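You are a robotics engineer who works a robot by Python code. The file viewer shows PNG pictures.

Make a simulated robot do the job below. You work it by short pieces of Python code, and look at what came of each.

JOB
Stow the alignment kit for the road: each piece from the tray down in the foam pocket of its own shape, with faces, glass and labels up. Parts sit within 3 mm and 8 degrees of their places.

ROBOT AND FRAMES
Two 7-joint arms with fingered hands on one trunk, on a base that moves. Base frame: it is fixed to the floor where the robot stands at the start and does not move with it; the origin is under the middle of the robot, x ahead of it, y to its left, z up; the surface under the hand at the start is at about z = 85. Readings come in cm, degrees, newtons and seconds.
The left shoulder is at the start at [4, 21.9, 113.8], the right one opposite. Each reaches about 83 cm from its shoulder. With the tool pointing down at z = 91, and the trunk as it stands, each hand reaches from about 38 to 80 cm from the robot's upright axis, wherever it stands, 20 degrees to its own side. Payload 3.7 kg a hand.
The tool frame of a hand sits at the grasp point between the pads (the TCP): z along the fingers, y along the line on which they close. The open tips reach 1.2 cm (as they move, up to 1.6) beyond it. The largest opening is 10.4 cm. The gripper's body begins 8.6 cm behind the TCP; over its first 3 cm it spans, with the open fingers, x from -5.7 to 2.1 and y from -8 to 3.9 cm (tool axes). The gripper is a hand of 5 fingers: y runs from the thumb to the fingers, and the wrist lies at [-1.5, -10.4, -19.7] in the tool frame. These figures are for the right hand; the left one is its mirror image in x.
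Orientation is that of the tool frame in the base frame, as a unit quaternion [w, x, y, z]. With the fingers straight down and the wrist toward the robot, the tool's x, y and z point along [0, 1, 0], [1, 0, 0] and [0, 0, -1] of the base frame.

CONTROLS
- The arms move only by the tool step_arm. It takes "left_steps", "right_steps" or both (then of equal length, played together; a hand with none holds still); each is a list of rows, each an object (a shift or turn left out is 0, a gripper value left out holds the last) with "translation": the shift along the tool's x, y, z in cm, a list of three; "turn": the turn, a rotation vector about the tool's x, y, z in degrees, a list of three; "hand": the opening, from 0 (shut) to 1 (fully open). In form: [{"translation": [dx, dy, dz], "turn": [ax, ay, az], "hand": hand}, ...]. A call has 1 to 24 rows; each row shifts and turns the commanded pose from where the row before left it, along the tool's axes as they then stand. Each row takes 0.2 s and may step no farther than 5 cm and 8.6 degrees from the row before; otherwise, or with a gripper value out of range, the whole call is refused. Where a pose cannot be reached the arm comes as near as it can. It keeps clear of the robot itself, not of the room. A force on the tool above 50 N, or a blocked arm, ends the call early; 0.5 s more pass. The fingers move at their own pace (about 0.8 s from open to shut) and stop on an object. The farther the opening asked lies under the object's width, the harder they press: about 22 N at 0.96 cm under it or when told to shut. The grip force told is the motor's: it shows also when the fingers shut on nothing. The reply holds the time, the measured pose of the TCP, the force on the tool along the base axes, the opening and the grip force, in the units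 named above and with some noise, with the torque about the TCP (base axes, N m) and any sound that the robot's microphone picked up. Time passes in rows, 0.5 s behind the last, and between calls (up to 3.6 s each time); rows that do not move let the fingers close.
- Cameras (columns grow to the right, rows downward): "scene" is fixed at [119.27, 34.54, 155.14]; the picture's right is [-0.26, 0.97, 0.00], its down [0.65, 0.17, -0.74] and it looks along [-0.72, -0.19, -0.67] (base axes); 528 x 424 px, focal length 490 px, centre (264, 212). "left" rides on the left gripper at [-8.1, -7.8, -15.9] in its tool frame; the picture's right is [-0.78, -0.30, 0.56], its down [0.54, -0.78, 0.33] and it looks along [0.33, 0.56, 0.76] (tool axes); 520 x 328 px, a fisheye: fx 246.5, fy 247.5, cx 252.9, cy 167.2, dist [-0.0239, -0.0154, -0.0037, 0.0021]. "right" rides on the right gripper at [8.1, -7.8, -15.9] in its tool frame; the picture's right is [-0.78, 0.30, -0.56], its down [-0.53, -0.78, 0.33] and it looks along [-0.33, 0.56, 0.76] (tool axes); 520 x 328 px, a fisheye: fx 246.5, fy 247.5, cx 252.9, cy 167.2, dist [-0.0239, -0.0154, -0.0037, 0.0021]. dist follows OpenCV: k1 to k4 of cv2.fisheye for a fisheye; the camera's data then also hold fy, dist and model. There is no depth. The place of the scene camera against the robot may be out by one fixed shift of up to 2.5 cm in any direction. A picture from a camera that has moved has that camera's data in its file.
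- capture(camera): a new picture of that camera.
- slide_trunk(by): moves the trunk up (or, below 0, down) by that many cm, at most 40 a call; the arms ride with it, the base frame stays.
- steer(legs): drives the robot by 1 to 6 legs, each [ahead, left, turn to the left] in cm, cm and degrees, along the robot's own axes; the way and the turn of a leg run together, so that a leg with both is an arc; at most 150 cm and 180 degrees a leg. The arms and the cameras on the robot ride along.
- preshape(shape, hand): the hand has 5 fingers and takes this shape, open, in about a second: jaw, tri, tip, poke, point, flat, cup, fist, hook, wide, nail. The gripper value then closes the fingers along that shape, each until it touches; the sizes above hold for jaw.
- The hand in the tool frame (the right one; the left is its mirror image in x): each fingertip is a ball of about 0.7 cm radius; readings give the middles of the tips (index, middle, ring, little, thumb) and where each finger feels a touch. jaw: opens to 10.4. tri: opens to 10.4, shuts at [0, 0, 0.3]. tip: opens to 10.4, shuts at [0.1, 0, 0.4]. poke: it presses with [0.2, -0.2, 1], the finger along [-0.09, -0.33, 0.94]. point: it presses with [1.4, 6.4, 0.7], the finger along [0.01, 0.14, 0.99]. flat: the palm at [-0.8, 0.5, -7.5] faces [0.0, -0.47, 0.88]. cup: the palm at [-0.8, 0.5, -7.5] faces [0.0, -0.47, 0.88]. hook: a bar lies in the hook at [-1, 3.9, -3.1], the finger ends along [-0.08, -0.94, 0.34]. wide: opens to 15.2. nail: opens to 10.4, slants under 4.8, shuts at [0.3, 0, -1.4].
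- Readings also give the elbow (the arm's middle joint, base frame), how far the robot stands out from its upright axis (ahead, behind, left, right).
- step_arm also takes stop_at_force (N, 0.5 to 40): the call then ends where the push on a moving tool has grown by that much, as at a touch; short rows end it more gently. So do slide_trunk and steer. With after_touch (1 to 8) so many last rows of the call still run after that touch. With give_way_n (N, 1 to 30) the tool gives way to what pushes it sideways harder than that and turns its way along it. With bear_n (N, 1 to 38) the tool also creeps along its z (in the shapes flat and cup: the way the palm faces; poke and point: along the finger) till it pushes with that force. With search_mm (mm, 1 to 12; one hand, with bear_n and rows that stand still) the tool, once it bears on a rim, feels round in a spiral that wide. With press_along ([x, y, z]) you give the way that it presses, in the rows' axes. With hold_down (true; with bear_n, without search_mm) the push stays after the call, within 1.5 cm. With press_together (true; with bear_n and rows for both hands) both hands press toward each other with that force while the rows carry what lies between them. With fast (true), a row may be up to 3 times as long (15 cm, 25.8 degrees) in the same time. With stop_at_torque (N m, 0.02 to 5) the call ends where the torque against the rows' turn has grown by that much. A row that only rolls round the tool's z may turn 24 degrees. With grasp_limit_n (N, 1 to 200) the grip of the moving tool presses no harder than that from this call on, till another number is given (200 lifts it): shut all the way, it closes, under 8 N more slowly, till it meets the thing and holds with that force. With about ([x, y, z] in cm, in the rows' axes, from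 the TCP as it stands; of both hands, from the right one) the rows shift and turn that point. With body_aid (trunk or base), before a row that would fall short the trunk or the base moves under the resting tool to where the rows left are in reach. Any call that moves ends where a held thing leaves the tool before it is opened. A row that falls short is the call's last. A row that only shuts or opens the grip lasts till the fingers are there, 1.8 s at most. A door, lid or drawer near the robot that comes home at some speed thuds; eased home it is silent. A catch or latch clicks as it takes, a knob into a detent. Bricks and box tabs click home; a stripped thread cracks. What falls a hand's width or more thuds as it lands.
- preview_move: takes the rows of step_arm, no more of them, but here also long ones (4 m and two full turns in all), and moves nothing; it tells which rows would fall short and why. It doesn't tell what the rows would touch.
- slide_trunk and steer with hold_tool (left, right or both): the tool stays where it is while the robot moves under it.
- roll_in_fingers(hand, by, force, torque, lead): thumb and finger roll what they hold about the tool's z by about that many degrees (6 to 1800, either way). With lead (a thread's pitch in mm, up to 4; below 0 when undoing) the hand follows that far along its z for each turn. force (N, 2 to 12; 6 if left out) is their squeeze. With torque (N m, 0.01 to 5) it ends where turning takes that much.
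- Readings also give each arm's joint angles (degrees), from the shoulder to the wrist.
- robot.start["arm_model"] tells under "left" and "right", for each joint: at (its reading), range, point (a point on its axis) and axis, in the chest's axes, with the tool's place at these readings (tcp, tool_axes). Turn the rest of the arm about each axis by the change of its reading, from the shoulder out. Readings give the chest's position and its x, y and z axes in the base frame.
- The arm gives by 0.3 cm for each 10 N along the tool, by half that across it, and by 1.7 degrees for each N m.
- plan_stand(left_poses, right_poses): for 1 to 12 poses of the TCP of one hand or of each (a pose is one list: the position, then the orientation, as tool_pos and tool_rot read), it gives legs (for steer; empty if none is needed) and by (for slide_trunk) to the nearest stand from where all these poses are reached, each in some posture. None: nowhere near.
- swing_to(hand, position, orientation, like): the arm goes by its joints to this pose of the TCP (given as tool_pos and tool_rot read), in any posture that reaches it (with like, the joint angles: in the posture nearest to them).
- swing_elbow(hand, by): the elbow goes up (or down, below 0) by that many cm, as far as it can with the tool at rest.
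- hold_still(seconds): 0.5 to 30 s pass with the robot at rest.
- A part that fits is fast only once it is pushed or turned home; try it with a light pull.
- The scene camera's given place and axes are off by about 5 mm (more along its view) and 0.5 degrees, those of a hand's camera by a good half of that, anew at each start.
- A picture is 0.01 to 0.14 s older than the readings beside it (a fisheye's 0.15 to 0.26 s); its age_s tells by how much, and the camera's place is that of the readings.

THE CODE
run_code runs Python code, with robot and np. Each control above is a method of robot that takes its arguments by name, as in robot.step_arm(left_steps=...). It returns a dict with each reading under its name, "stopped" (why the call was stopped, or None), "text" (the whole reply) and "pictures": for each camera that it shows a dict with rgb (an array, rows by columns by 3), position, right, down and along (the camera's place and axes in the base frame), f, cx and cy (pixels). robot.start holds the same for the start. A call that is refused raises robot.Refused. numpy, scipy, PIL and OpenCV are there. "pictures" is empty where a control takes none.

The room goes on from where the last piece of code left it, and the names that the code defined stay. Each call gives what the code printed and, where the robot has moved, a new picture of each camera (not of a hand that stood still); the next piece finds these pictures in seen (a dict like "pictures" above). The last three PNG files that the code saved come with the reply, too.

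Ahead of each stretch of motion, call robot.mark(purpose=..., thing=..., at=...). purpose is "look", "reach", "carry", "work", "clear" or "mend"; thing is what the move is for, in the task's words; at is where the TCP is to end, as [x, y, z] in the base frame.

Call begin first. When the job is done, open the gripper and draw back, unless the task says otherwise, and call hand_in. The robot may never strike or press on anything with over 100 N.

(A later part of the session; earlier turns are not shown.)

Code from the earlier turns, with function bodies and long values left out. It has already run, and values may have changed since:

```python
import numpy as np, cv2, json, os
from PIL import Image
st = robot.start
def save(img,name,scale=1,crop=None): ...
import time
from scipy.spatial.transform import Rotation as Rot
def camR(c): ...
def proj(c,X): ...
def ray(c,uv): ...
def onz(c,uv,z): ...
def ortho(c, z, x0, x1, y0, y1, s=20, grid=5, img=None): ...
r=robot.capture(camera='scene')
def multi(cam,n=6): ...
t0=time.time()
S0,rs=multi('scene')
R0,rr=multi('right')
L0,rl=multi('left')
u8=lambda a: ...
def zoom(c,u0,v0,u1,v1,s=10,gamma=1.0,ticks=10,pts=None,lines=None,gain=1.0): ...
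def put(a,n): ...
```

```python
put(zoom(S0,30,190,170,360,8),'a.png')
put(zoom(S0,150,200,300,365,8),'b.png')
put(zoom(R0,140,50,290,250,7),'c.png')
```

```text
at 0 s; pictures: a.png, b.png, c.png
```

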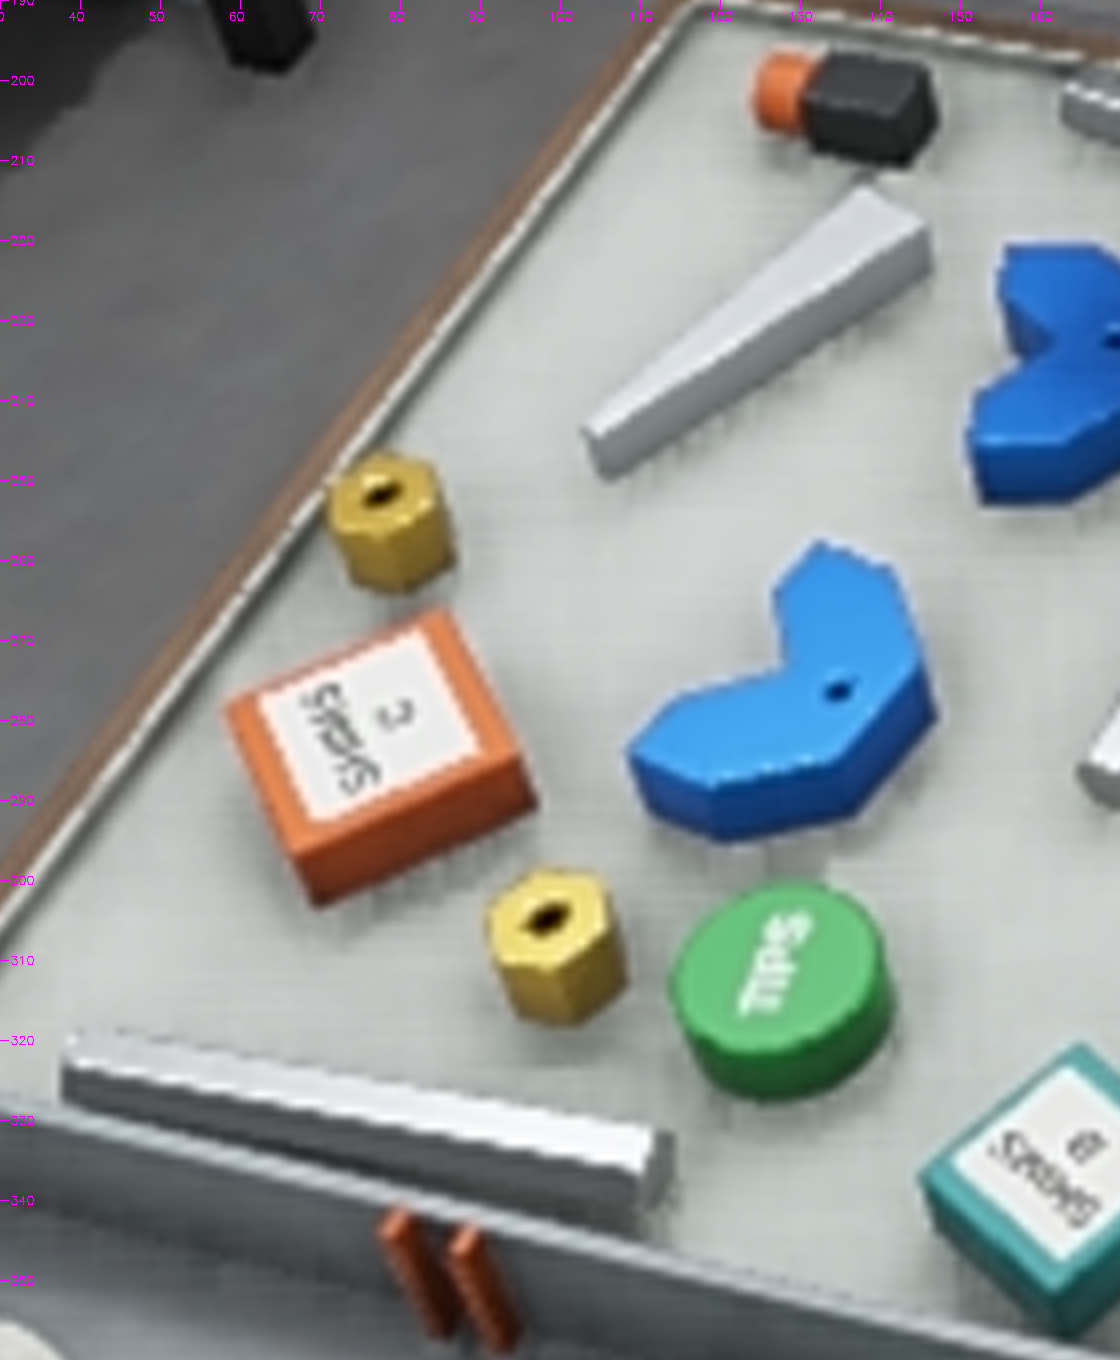

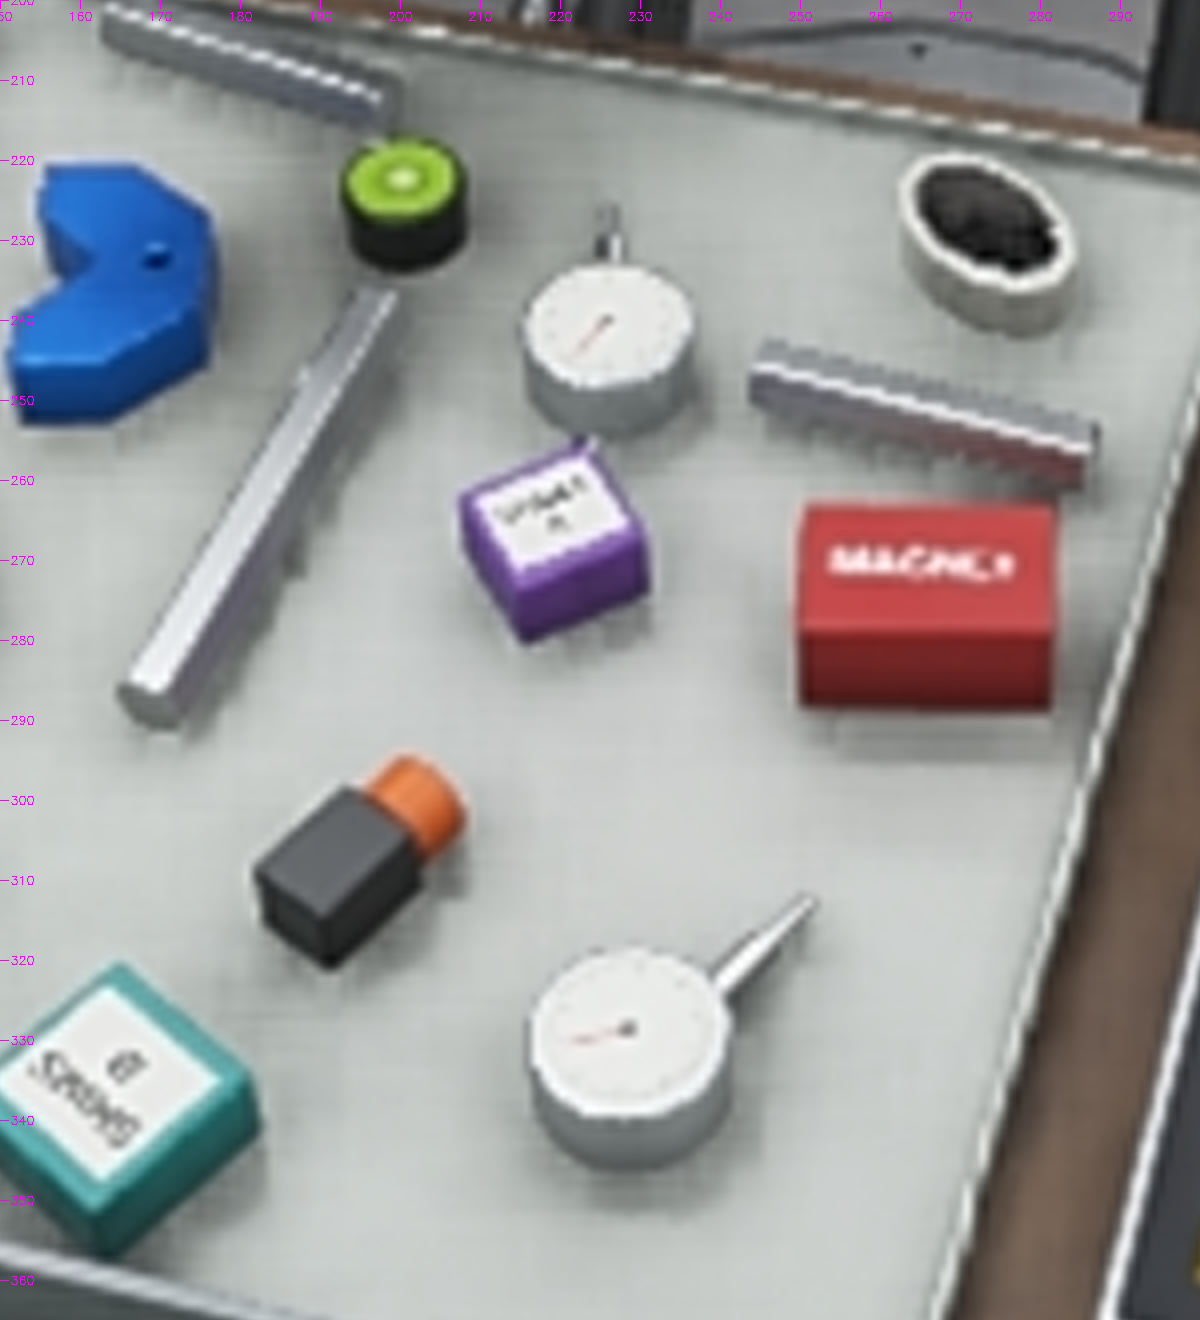

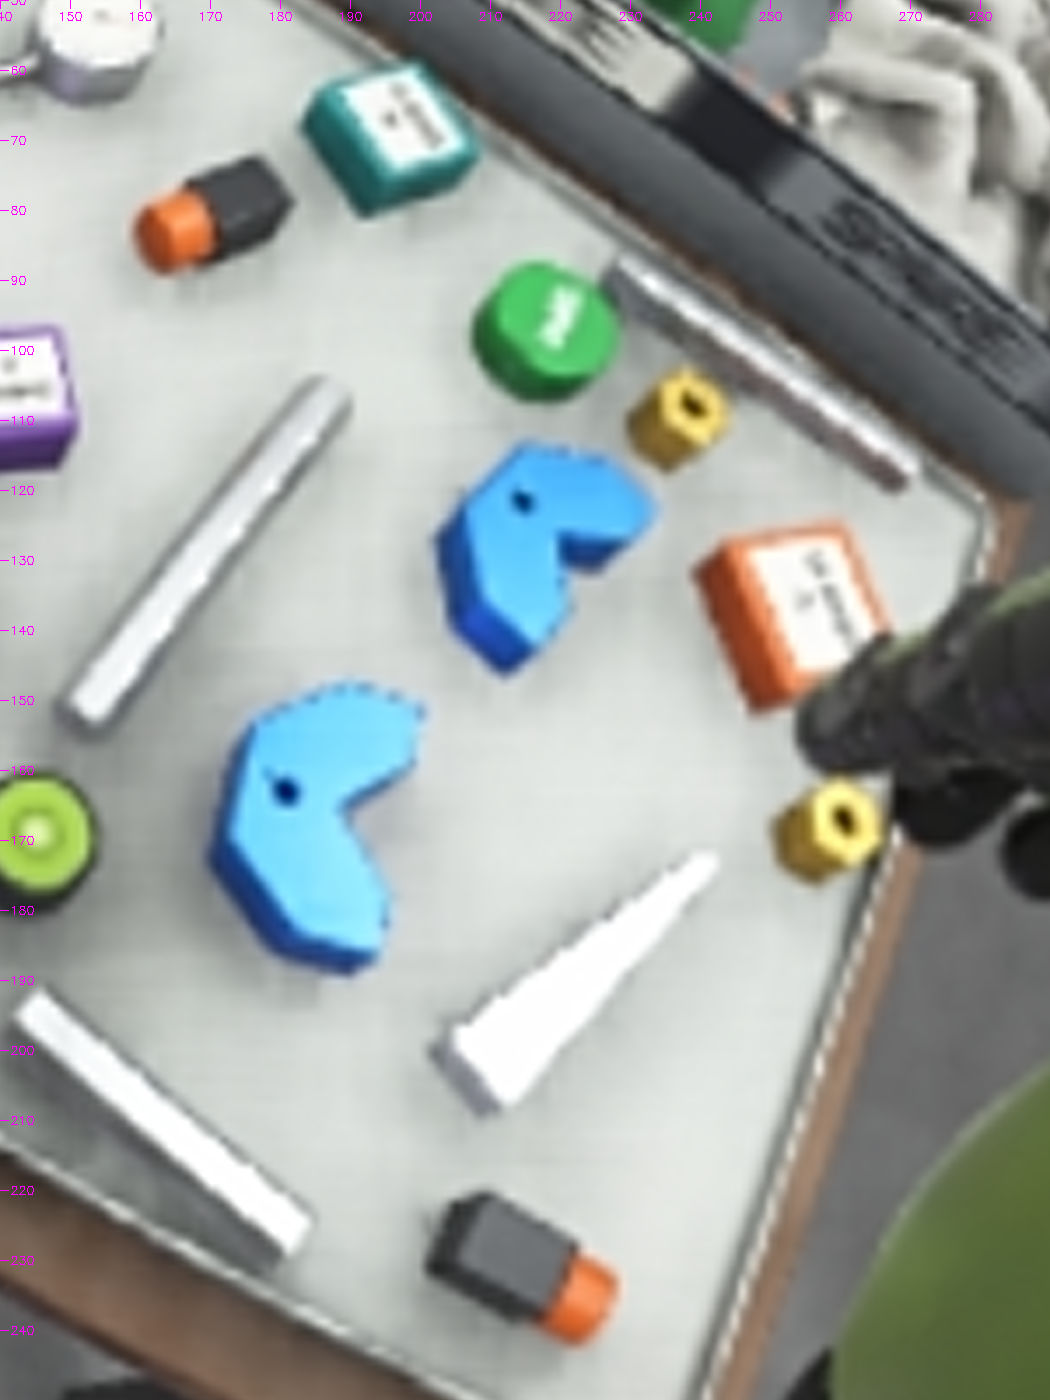

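```python
put(zoom(R0,50,35,200,190,8),'a.png')
put(zoom(L0,305,0,505,175,7),'b.png')
put(np.hstack([zoom(S0,105,50,185,130,8),zoom(S0,345,80,425,160,8)]),'c.png')
def T_of(r,h):
    q=r[h+'_tool_rot']; return np.array(r[h+'_tool_pos'],float), Rot.from_quat([q[1],q[2],q[3],q[0]]).as_matrix()
for h in ['left','right']:
    p,R=T_of(st,h); tips=p+np.array(st[h+'_fingertips'])@R.T
    print(h,np.round(proj(S0,tips),1))
    c=st['pictures'][h]
    print((c['position']-p)@R, camR(c)@R)
```

```text
left [[361.8 141.5]
 [372.2 144.8]
 [382.9 144.7]
 [394.4 135.5]
 [373.  106.8]]
[ -8.04420729  -7.51272165 -16.04727835] [[-0.77468587 -0.29779489  0.55779489]
 [ 0.53733716 -0.77528439  0.33218439]
 [ 0.33347866  0.55704254  0.76065746]]
right [[150.7 114.2]
 [142.3 113.4]
 [133.2 111.1]
 [123.7  99.5]
 [174.1  82.6]]
[  8.02        -7.93486226 -15.84761689] [[-0.7753      0.29722512 -0.55714303]
 [-0.5357     -0.7767662   0.33119868]
 [-0.3344      0.55525648  0.76153231]]
at 0 s; pictures: a.png, b.png, c.png
```

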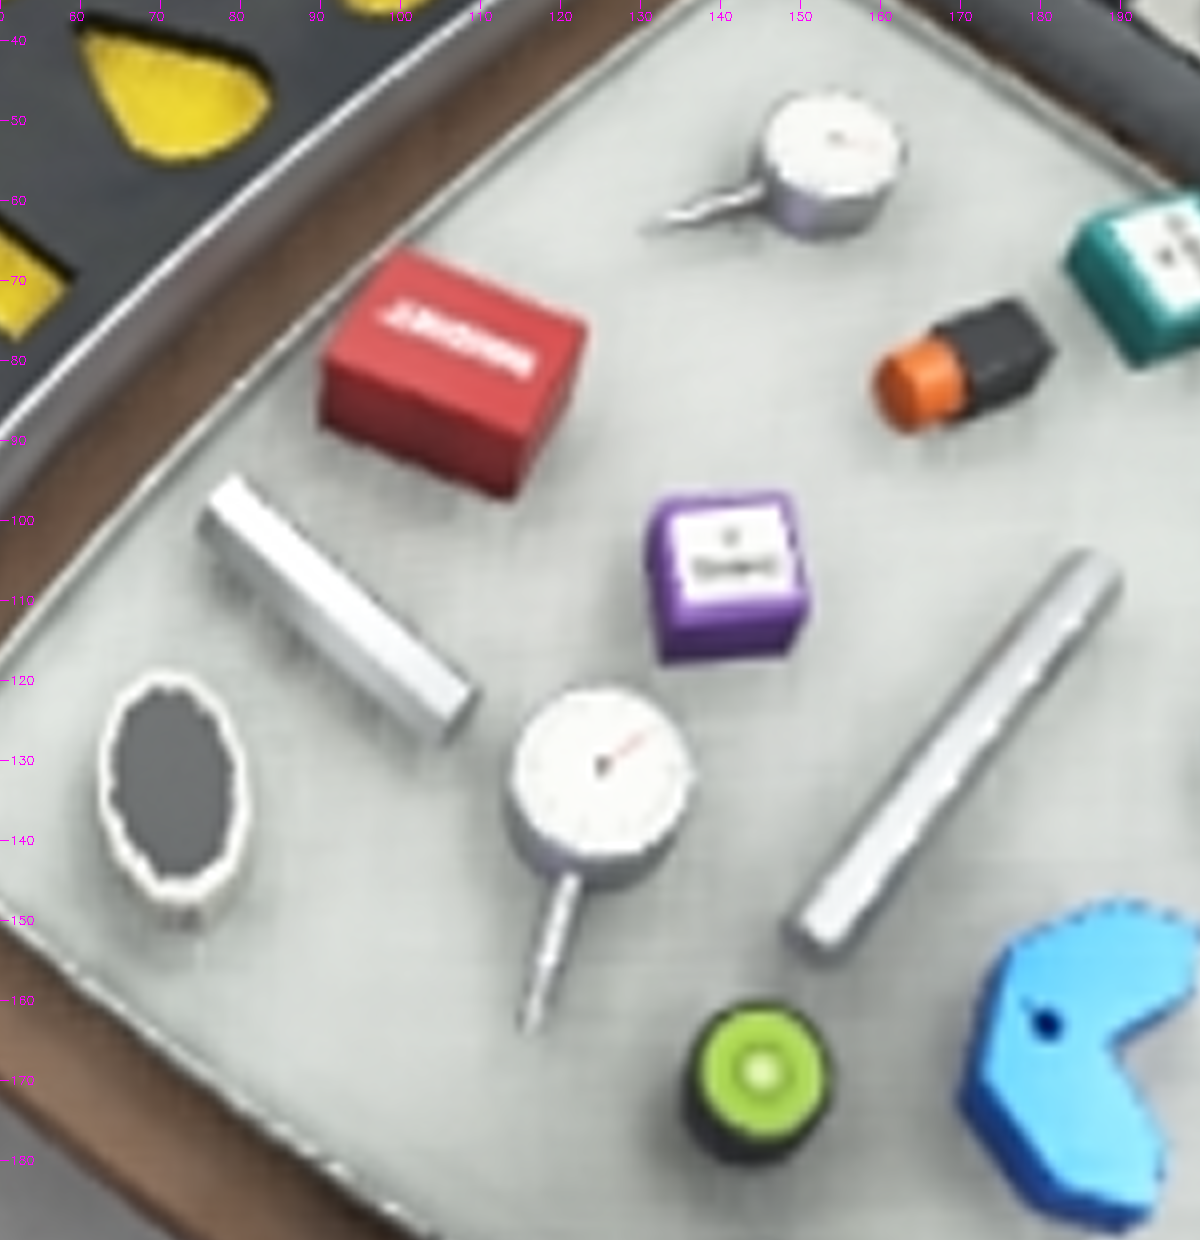

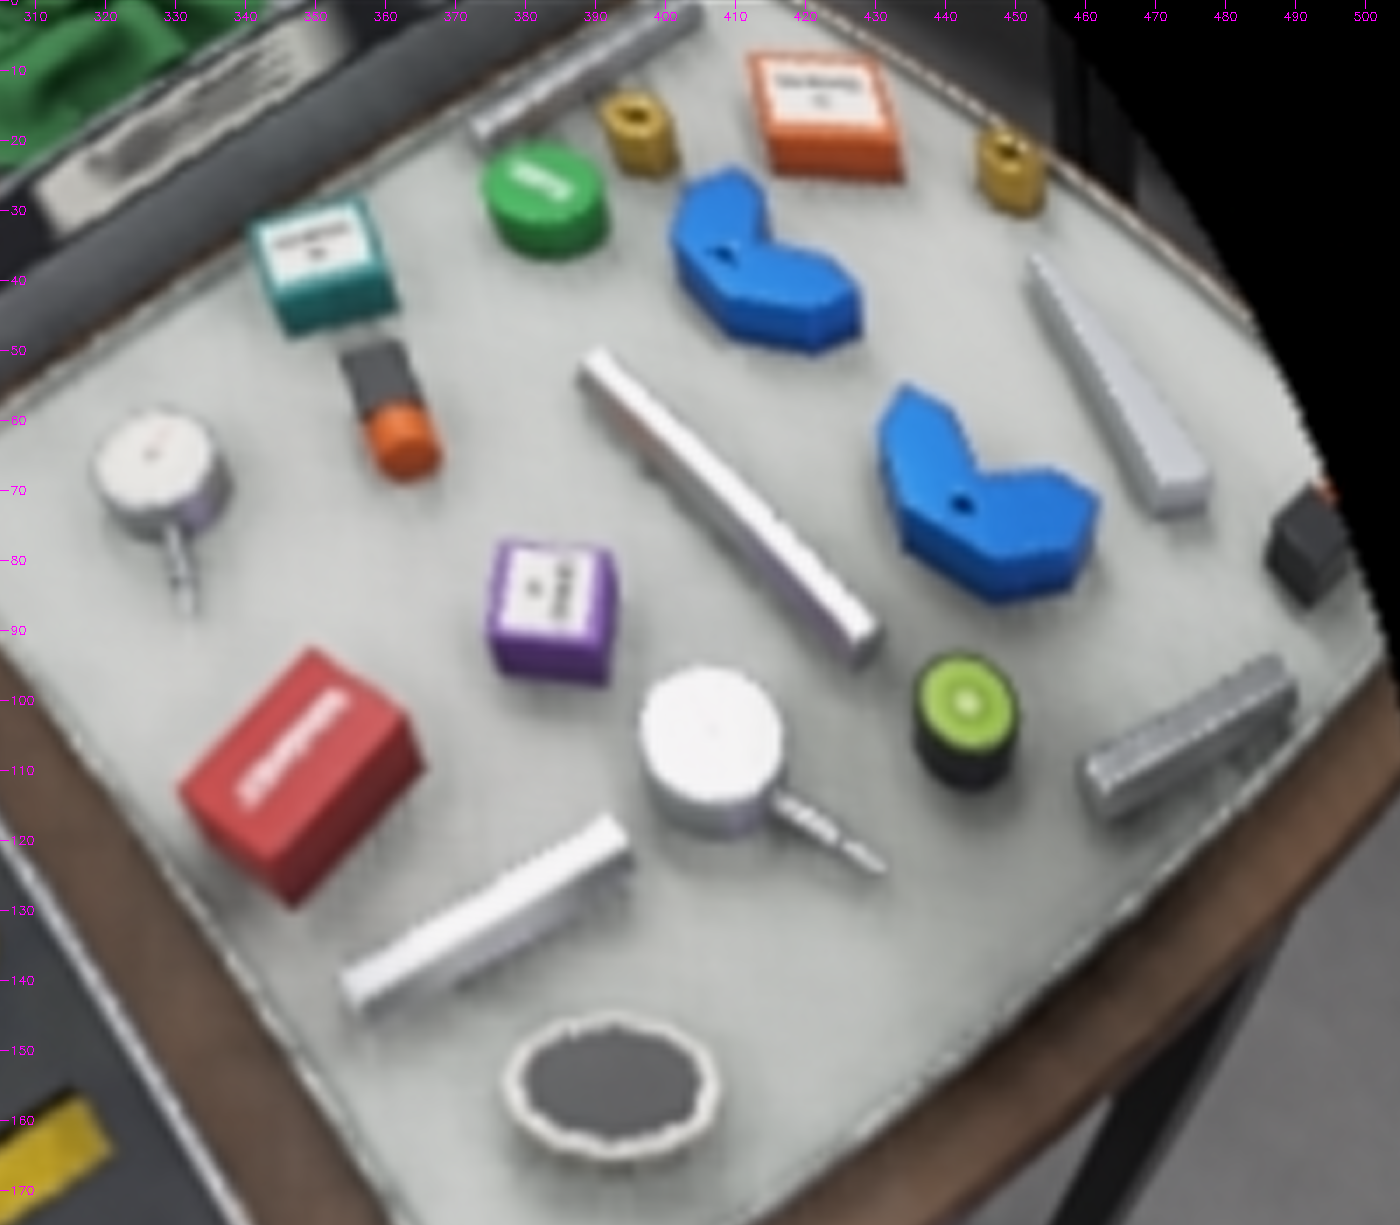

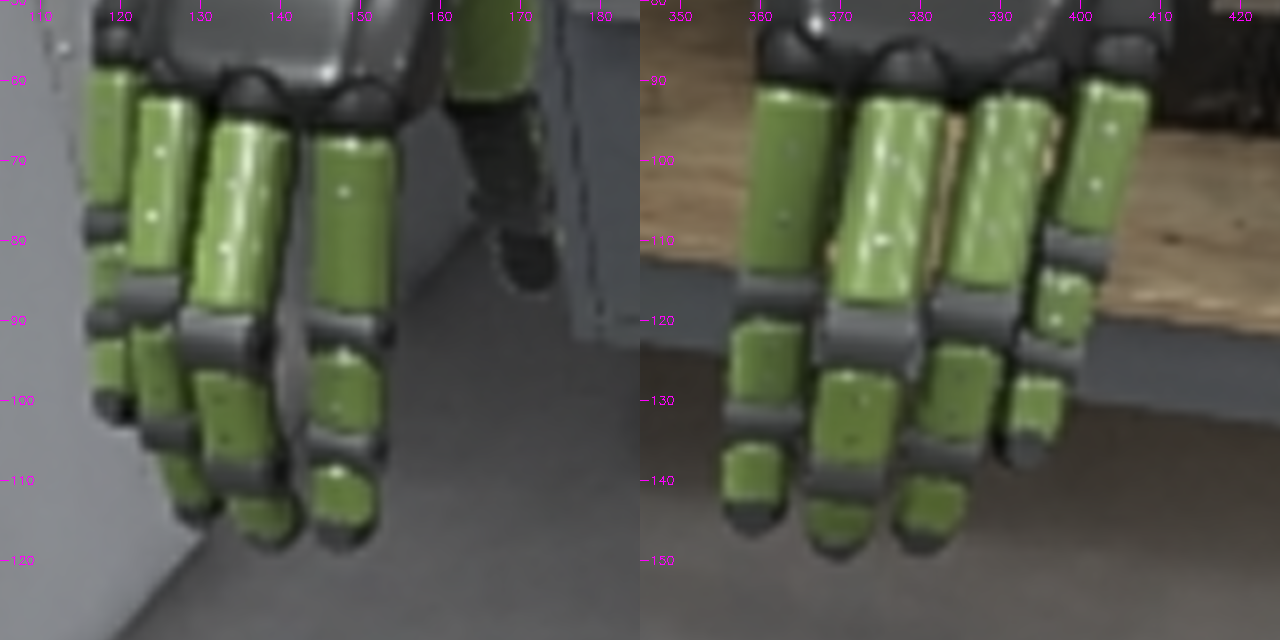

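```python
from scipy.optimize import least_squares
def adj(c,d):
    # d: shift (cm) and turn (deg), both in the camera's own axes
    R=camR(c); u,s,vt=np.linalg.svd(R); R=u@vt
    o=dict(c); o['position']=np.asarray(c['position'],float)+np.asarray(d[:3])@R
    R2=Rot.from_rotvec(np.radians(d[3:6])).as_matrix().T@R
    o['right'],o['down'],o['along']=R2
    return o
obs={
'nut1':[(77.9,251.75),(260.4,167.0),(449,21.6)],
'nut2':[(98.5,304.6),(238.9,107.9),(395.6,16.6)],
'V2':[(134.9,276.4),(214.7,121.4),(408.3,36.1)],
'V1':[(169.5,232.25),(180.9,163.0),(442.4,71.9)],
'level':[(200.4,222.25),(145.1,168.9),(443.1,100.4)],
'dial1':[(225.9,240.0),(125.4,130.6),(406.7,104.4)],
'dial2':[(228.5,328.5),(154.5,52.25),(326.7,64.9)],
'mirror':[(273.25,227.1),(71.5,132.75),(392.3,154.6)],
'sq_nr':[(346.5,317.8),(78.9,30.8),(271.7,132.0)],
'sq_fl':[(375.4,352.8),(82.3,11.6),(245.0,130.0)],
'rc_nr':[(325.6,256.4),(52.0,77.8),(321.5,164.6)],
'rc_fl':[(348.7,270.8),(48.0,60.0),(294.5,168.2)],
'caseFR':[(289.3,366.5),(131.3,20.7),(278.7,81.0)],
'caseNR':[(323.3,229.8),(33.7,107.5),(348.0,190.8)],
}
names=list(obs); C0=[S0,R0,L0]
def tri(cs,uvs):
    A=np.zeros((3,3));b=np.zeros(3)
    for c,uv in zip(cs,uvs):
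        d=ray(c,uv); M=np.eye(3)-np.outer(d,d); A+=M; b+=M@c['position']
    return np.linalg.solve(A,b)
X0=np.array([tri(C0[1:],obs[n][1:]) for n in names])
tipsL=T_of(st,'left')[0]+np.array(st['left_fingertips'])@T_of(st,'left')[1].T
tipsR=T_of(st,'right')[0]+np.array(st['right_fingertips'])@T_of(st,'right')[1].T
tipX=np.vstack([tipsL[:4],tipsR]); tipuv=np.array([(359.2,142.6),(369.7,145.8),(380.4,145.2),(393,135.2),(147.8,114.6),(138.8,114.8),(129.5,112),(119.7,99.8),(170.8,82.8)])
def res(x):
    d=x[:18].reshape(3,6); X=x[18:].reshape(-1,3); r=[]
    for i in range(3):
        c=adj(C0[i],d[i]); r.append(((proj(c,X)-np.array([obs[n][i] for n in names]))/.4).ravel())
    r.append(((proj(adj(S0,d[0]),tipX)-tipuv)/1.0).ravel())
    r.append(d[0]/[1.5,1.5,1.5,.5,.5,.5]); r.append((d[1:]/.3).ravel())
    return np.concatenate(r)
sol=least_squares(res,np.r_[np.zeros(18),X0.ravel()])
D=sol.x[:18].reshape(3,6); print(np.round(D,2)); X=sol.x[18:].reshape(-1,3)
for n,a,b in zip(names,X0,X): print(n,np.round(a,2),np.round(b,2))
print(np.round(sol.fun[:84]*.4,1).reshape(3,-1)); print(np.round(sol.fun[84:102],1))
S1,R1,L1=[adj(C0[i],D[i]) for i in range(3)]
put(ortho(S1,87.3,44,86,-20,26,s=26,grid=2),'a.png')
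put(ortho(R1,87.3,44,86,-20,26,s=26,grid=2),'b.png')
put(ortho(S1,X[8:12,2].mean(),46,84,24,68,s=26,grid=2),'c.png')
import multiprocessing; print(multiprocessing.cpu_count())
```

```text
[[ 0.53 -0.52  0.56 -0.22 -0.07  0.16]
 [ 0.09 -0.2   0.07 -0.03  0.01  0.06]
 [-0.22  0.33 -0.31 -0.13 -0.05  0.07]]
nut1 [ 66.47 -15.35  88.  ] [ 66.63 -15.47  87.75]
nut2 [76.47 -5.52 87.94] [76.67 -5.57 87.76]
V2 [69.15 -2.39 88.11] [69.41 -2.43 87.79]
V1 [57.4  -0.82 88.04] [57.48 -0.84 87.83]
level [52.89  3.92 87.95] [53.    3.9  87.59]
dial1 [56.4  10.43 88.25] [56.61 10.48 87.81]
dial2 [74.89 17.04 88.48] [75.57 17.2  87.85]
mirror [50.53 18.18 88.02] [50.64 18.35 87.6 ]
sq_nr [67.88 34.55 89.04] [68.74 35.3  88.06]
sq_fl [73.05 39.78 88.95] [74.01 40.57 88.02]
rc_nr [55.8  29.22 88.85] [56.17 29.69 88.1 ]
rc_fl [58.17 33.75 88.78] [58.56 34.3  88.09]
caseFR [78.95 27.73 88.98] [79.87 28.21 88.22]
caseNR [49.28 27.48 88.91] [49.48 27.96 88.2 ]
[[-0.  -0.   0.1  0.1 -0.1 -0.1  0.   0.1  0.2  0.   0.2  0.   0.1 -0.
   0.2  0.1 -0.1 -0.   0.2 -0.  -0.  -0.   0.1  0.  -0.2 -0.  -0.6  0. ]
 [ 0.   0.1 -0.   0.  -0.1  0.   0.  -0.1  0.1  0.   0.   0.2  0.   0.2
   0.  -0.2  0.1  0.  -0.1  0.4  0.1 -0.  -0.1 -0.1  0.1 -0.3 -0.1 -0.1]
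 [-0.2  0.   0.1 -0.2 -0.1  0.1  0.2  0.   0.   0.  -0.1 -0.2 -0.1 -0.1
   0.3 -0.  -0.2  0.2 -0.  -0.5  0.   0.1  0.2 -0.1  0.1  0.4 -0.3  0.3]]
[ 0.4 -0.6  0.4 -0.5  0.5 -0.  -0.5  0.7 -0.7  0.3 -0.  -0.6  0.  -0.2
  0.3  0.4  0.2  0. ]
2
at 0 s; pictures: a.png, b.png, c.png
```

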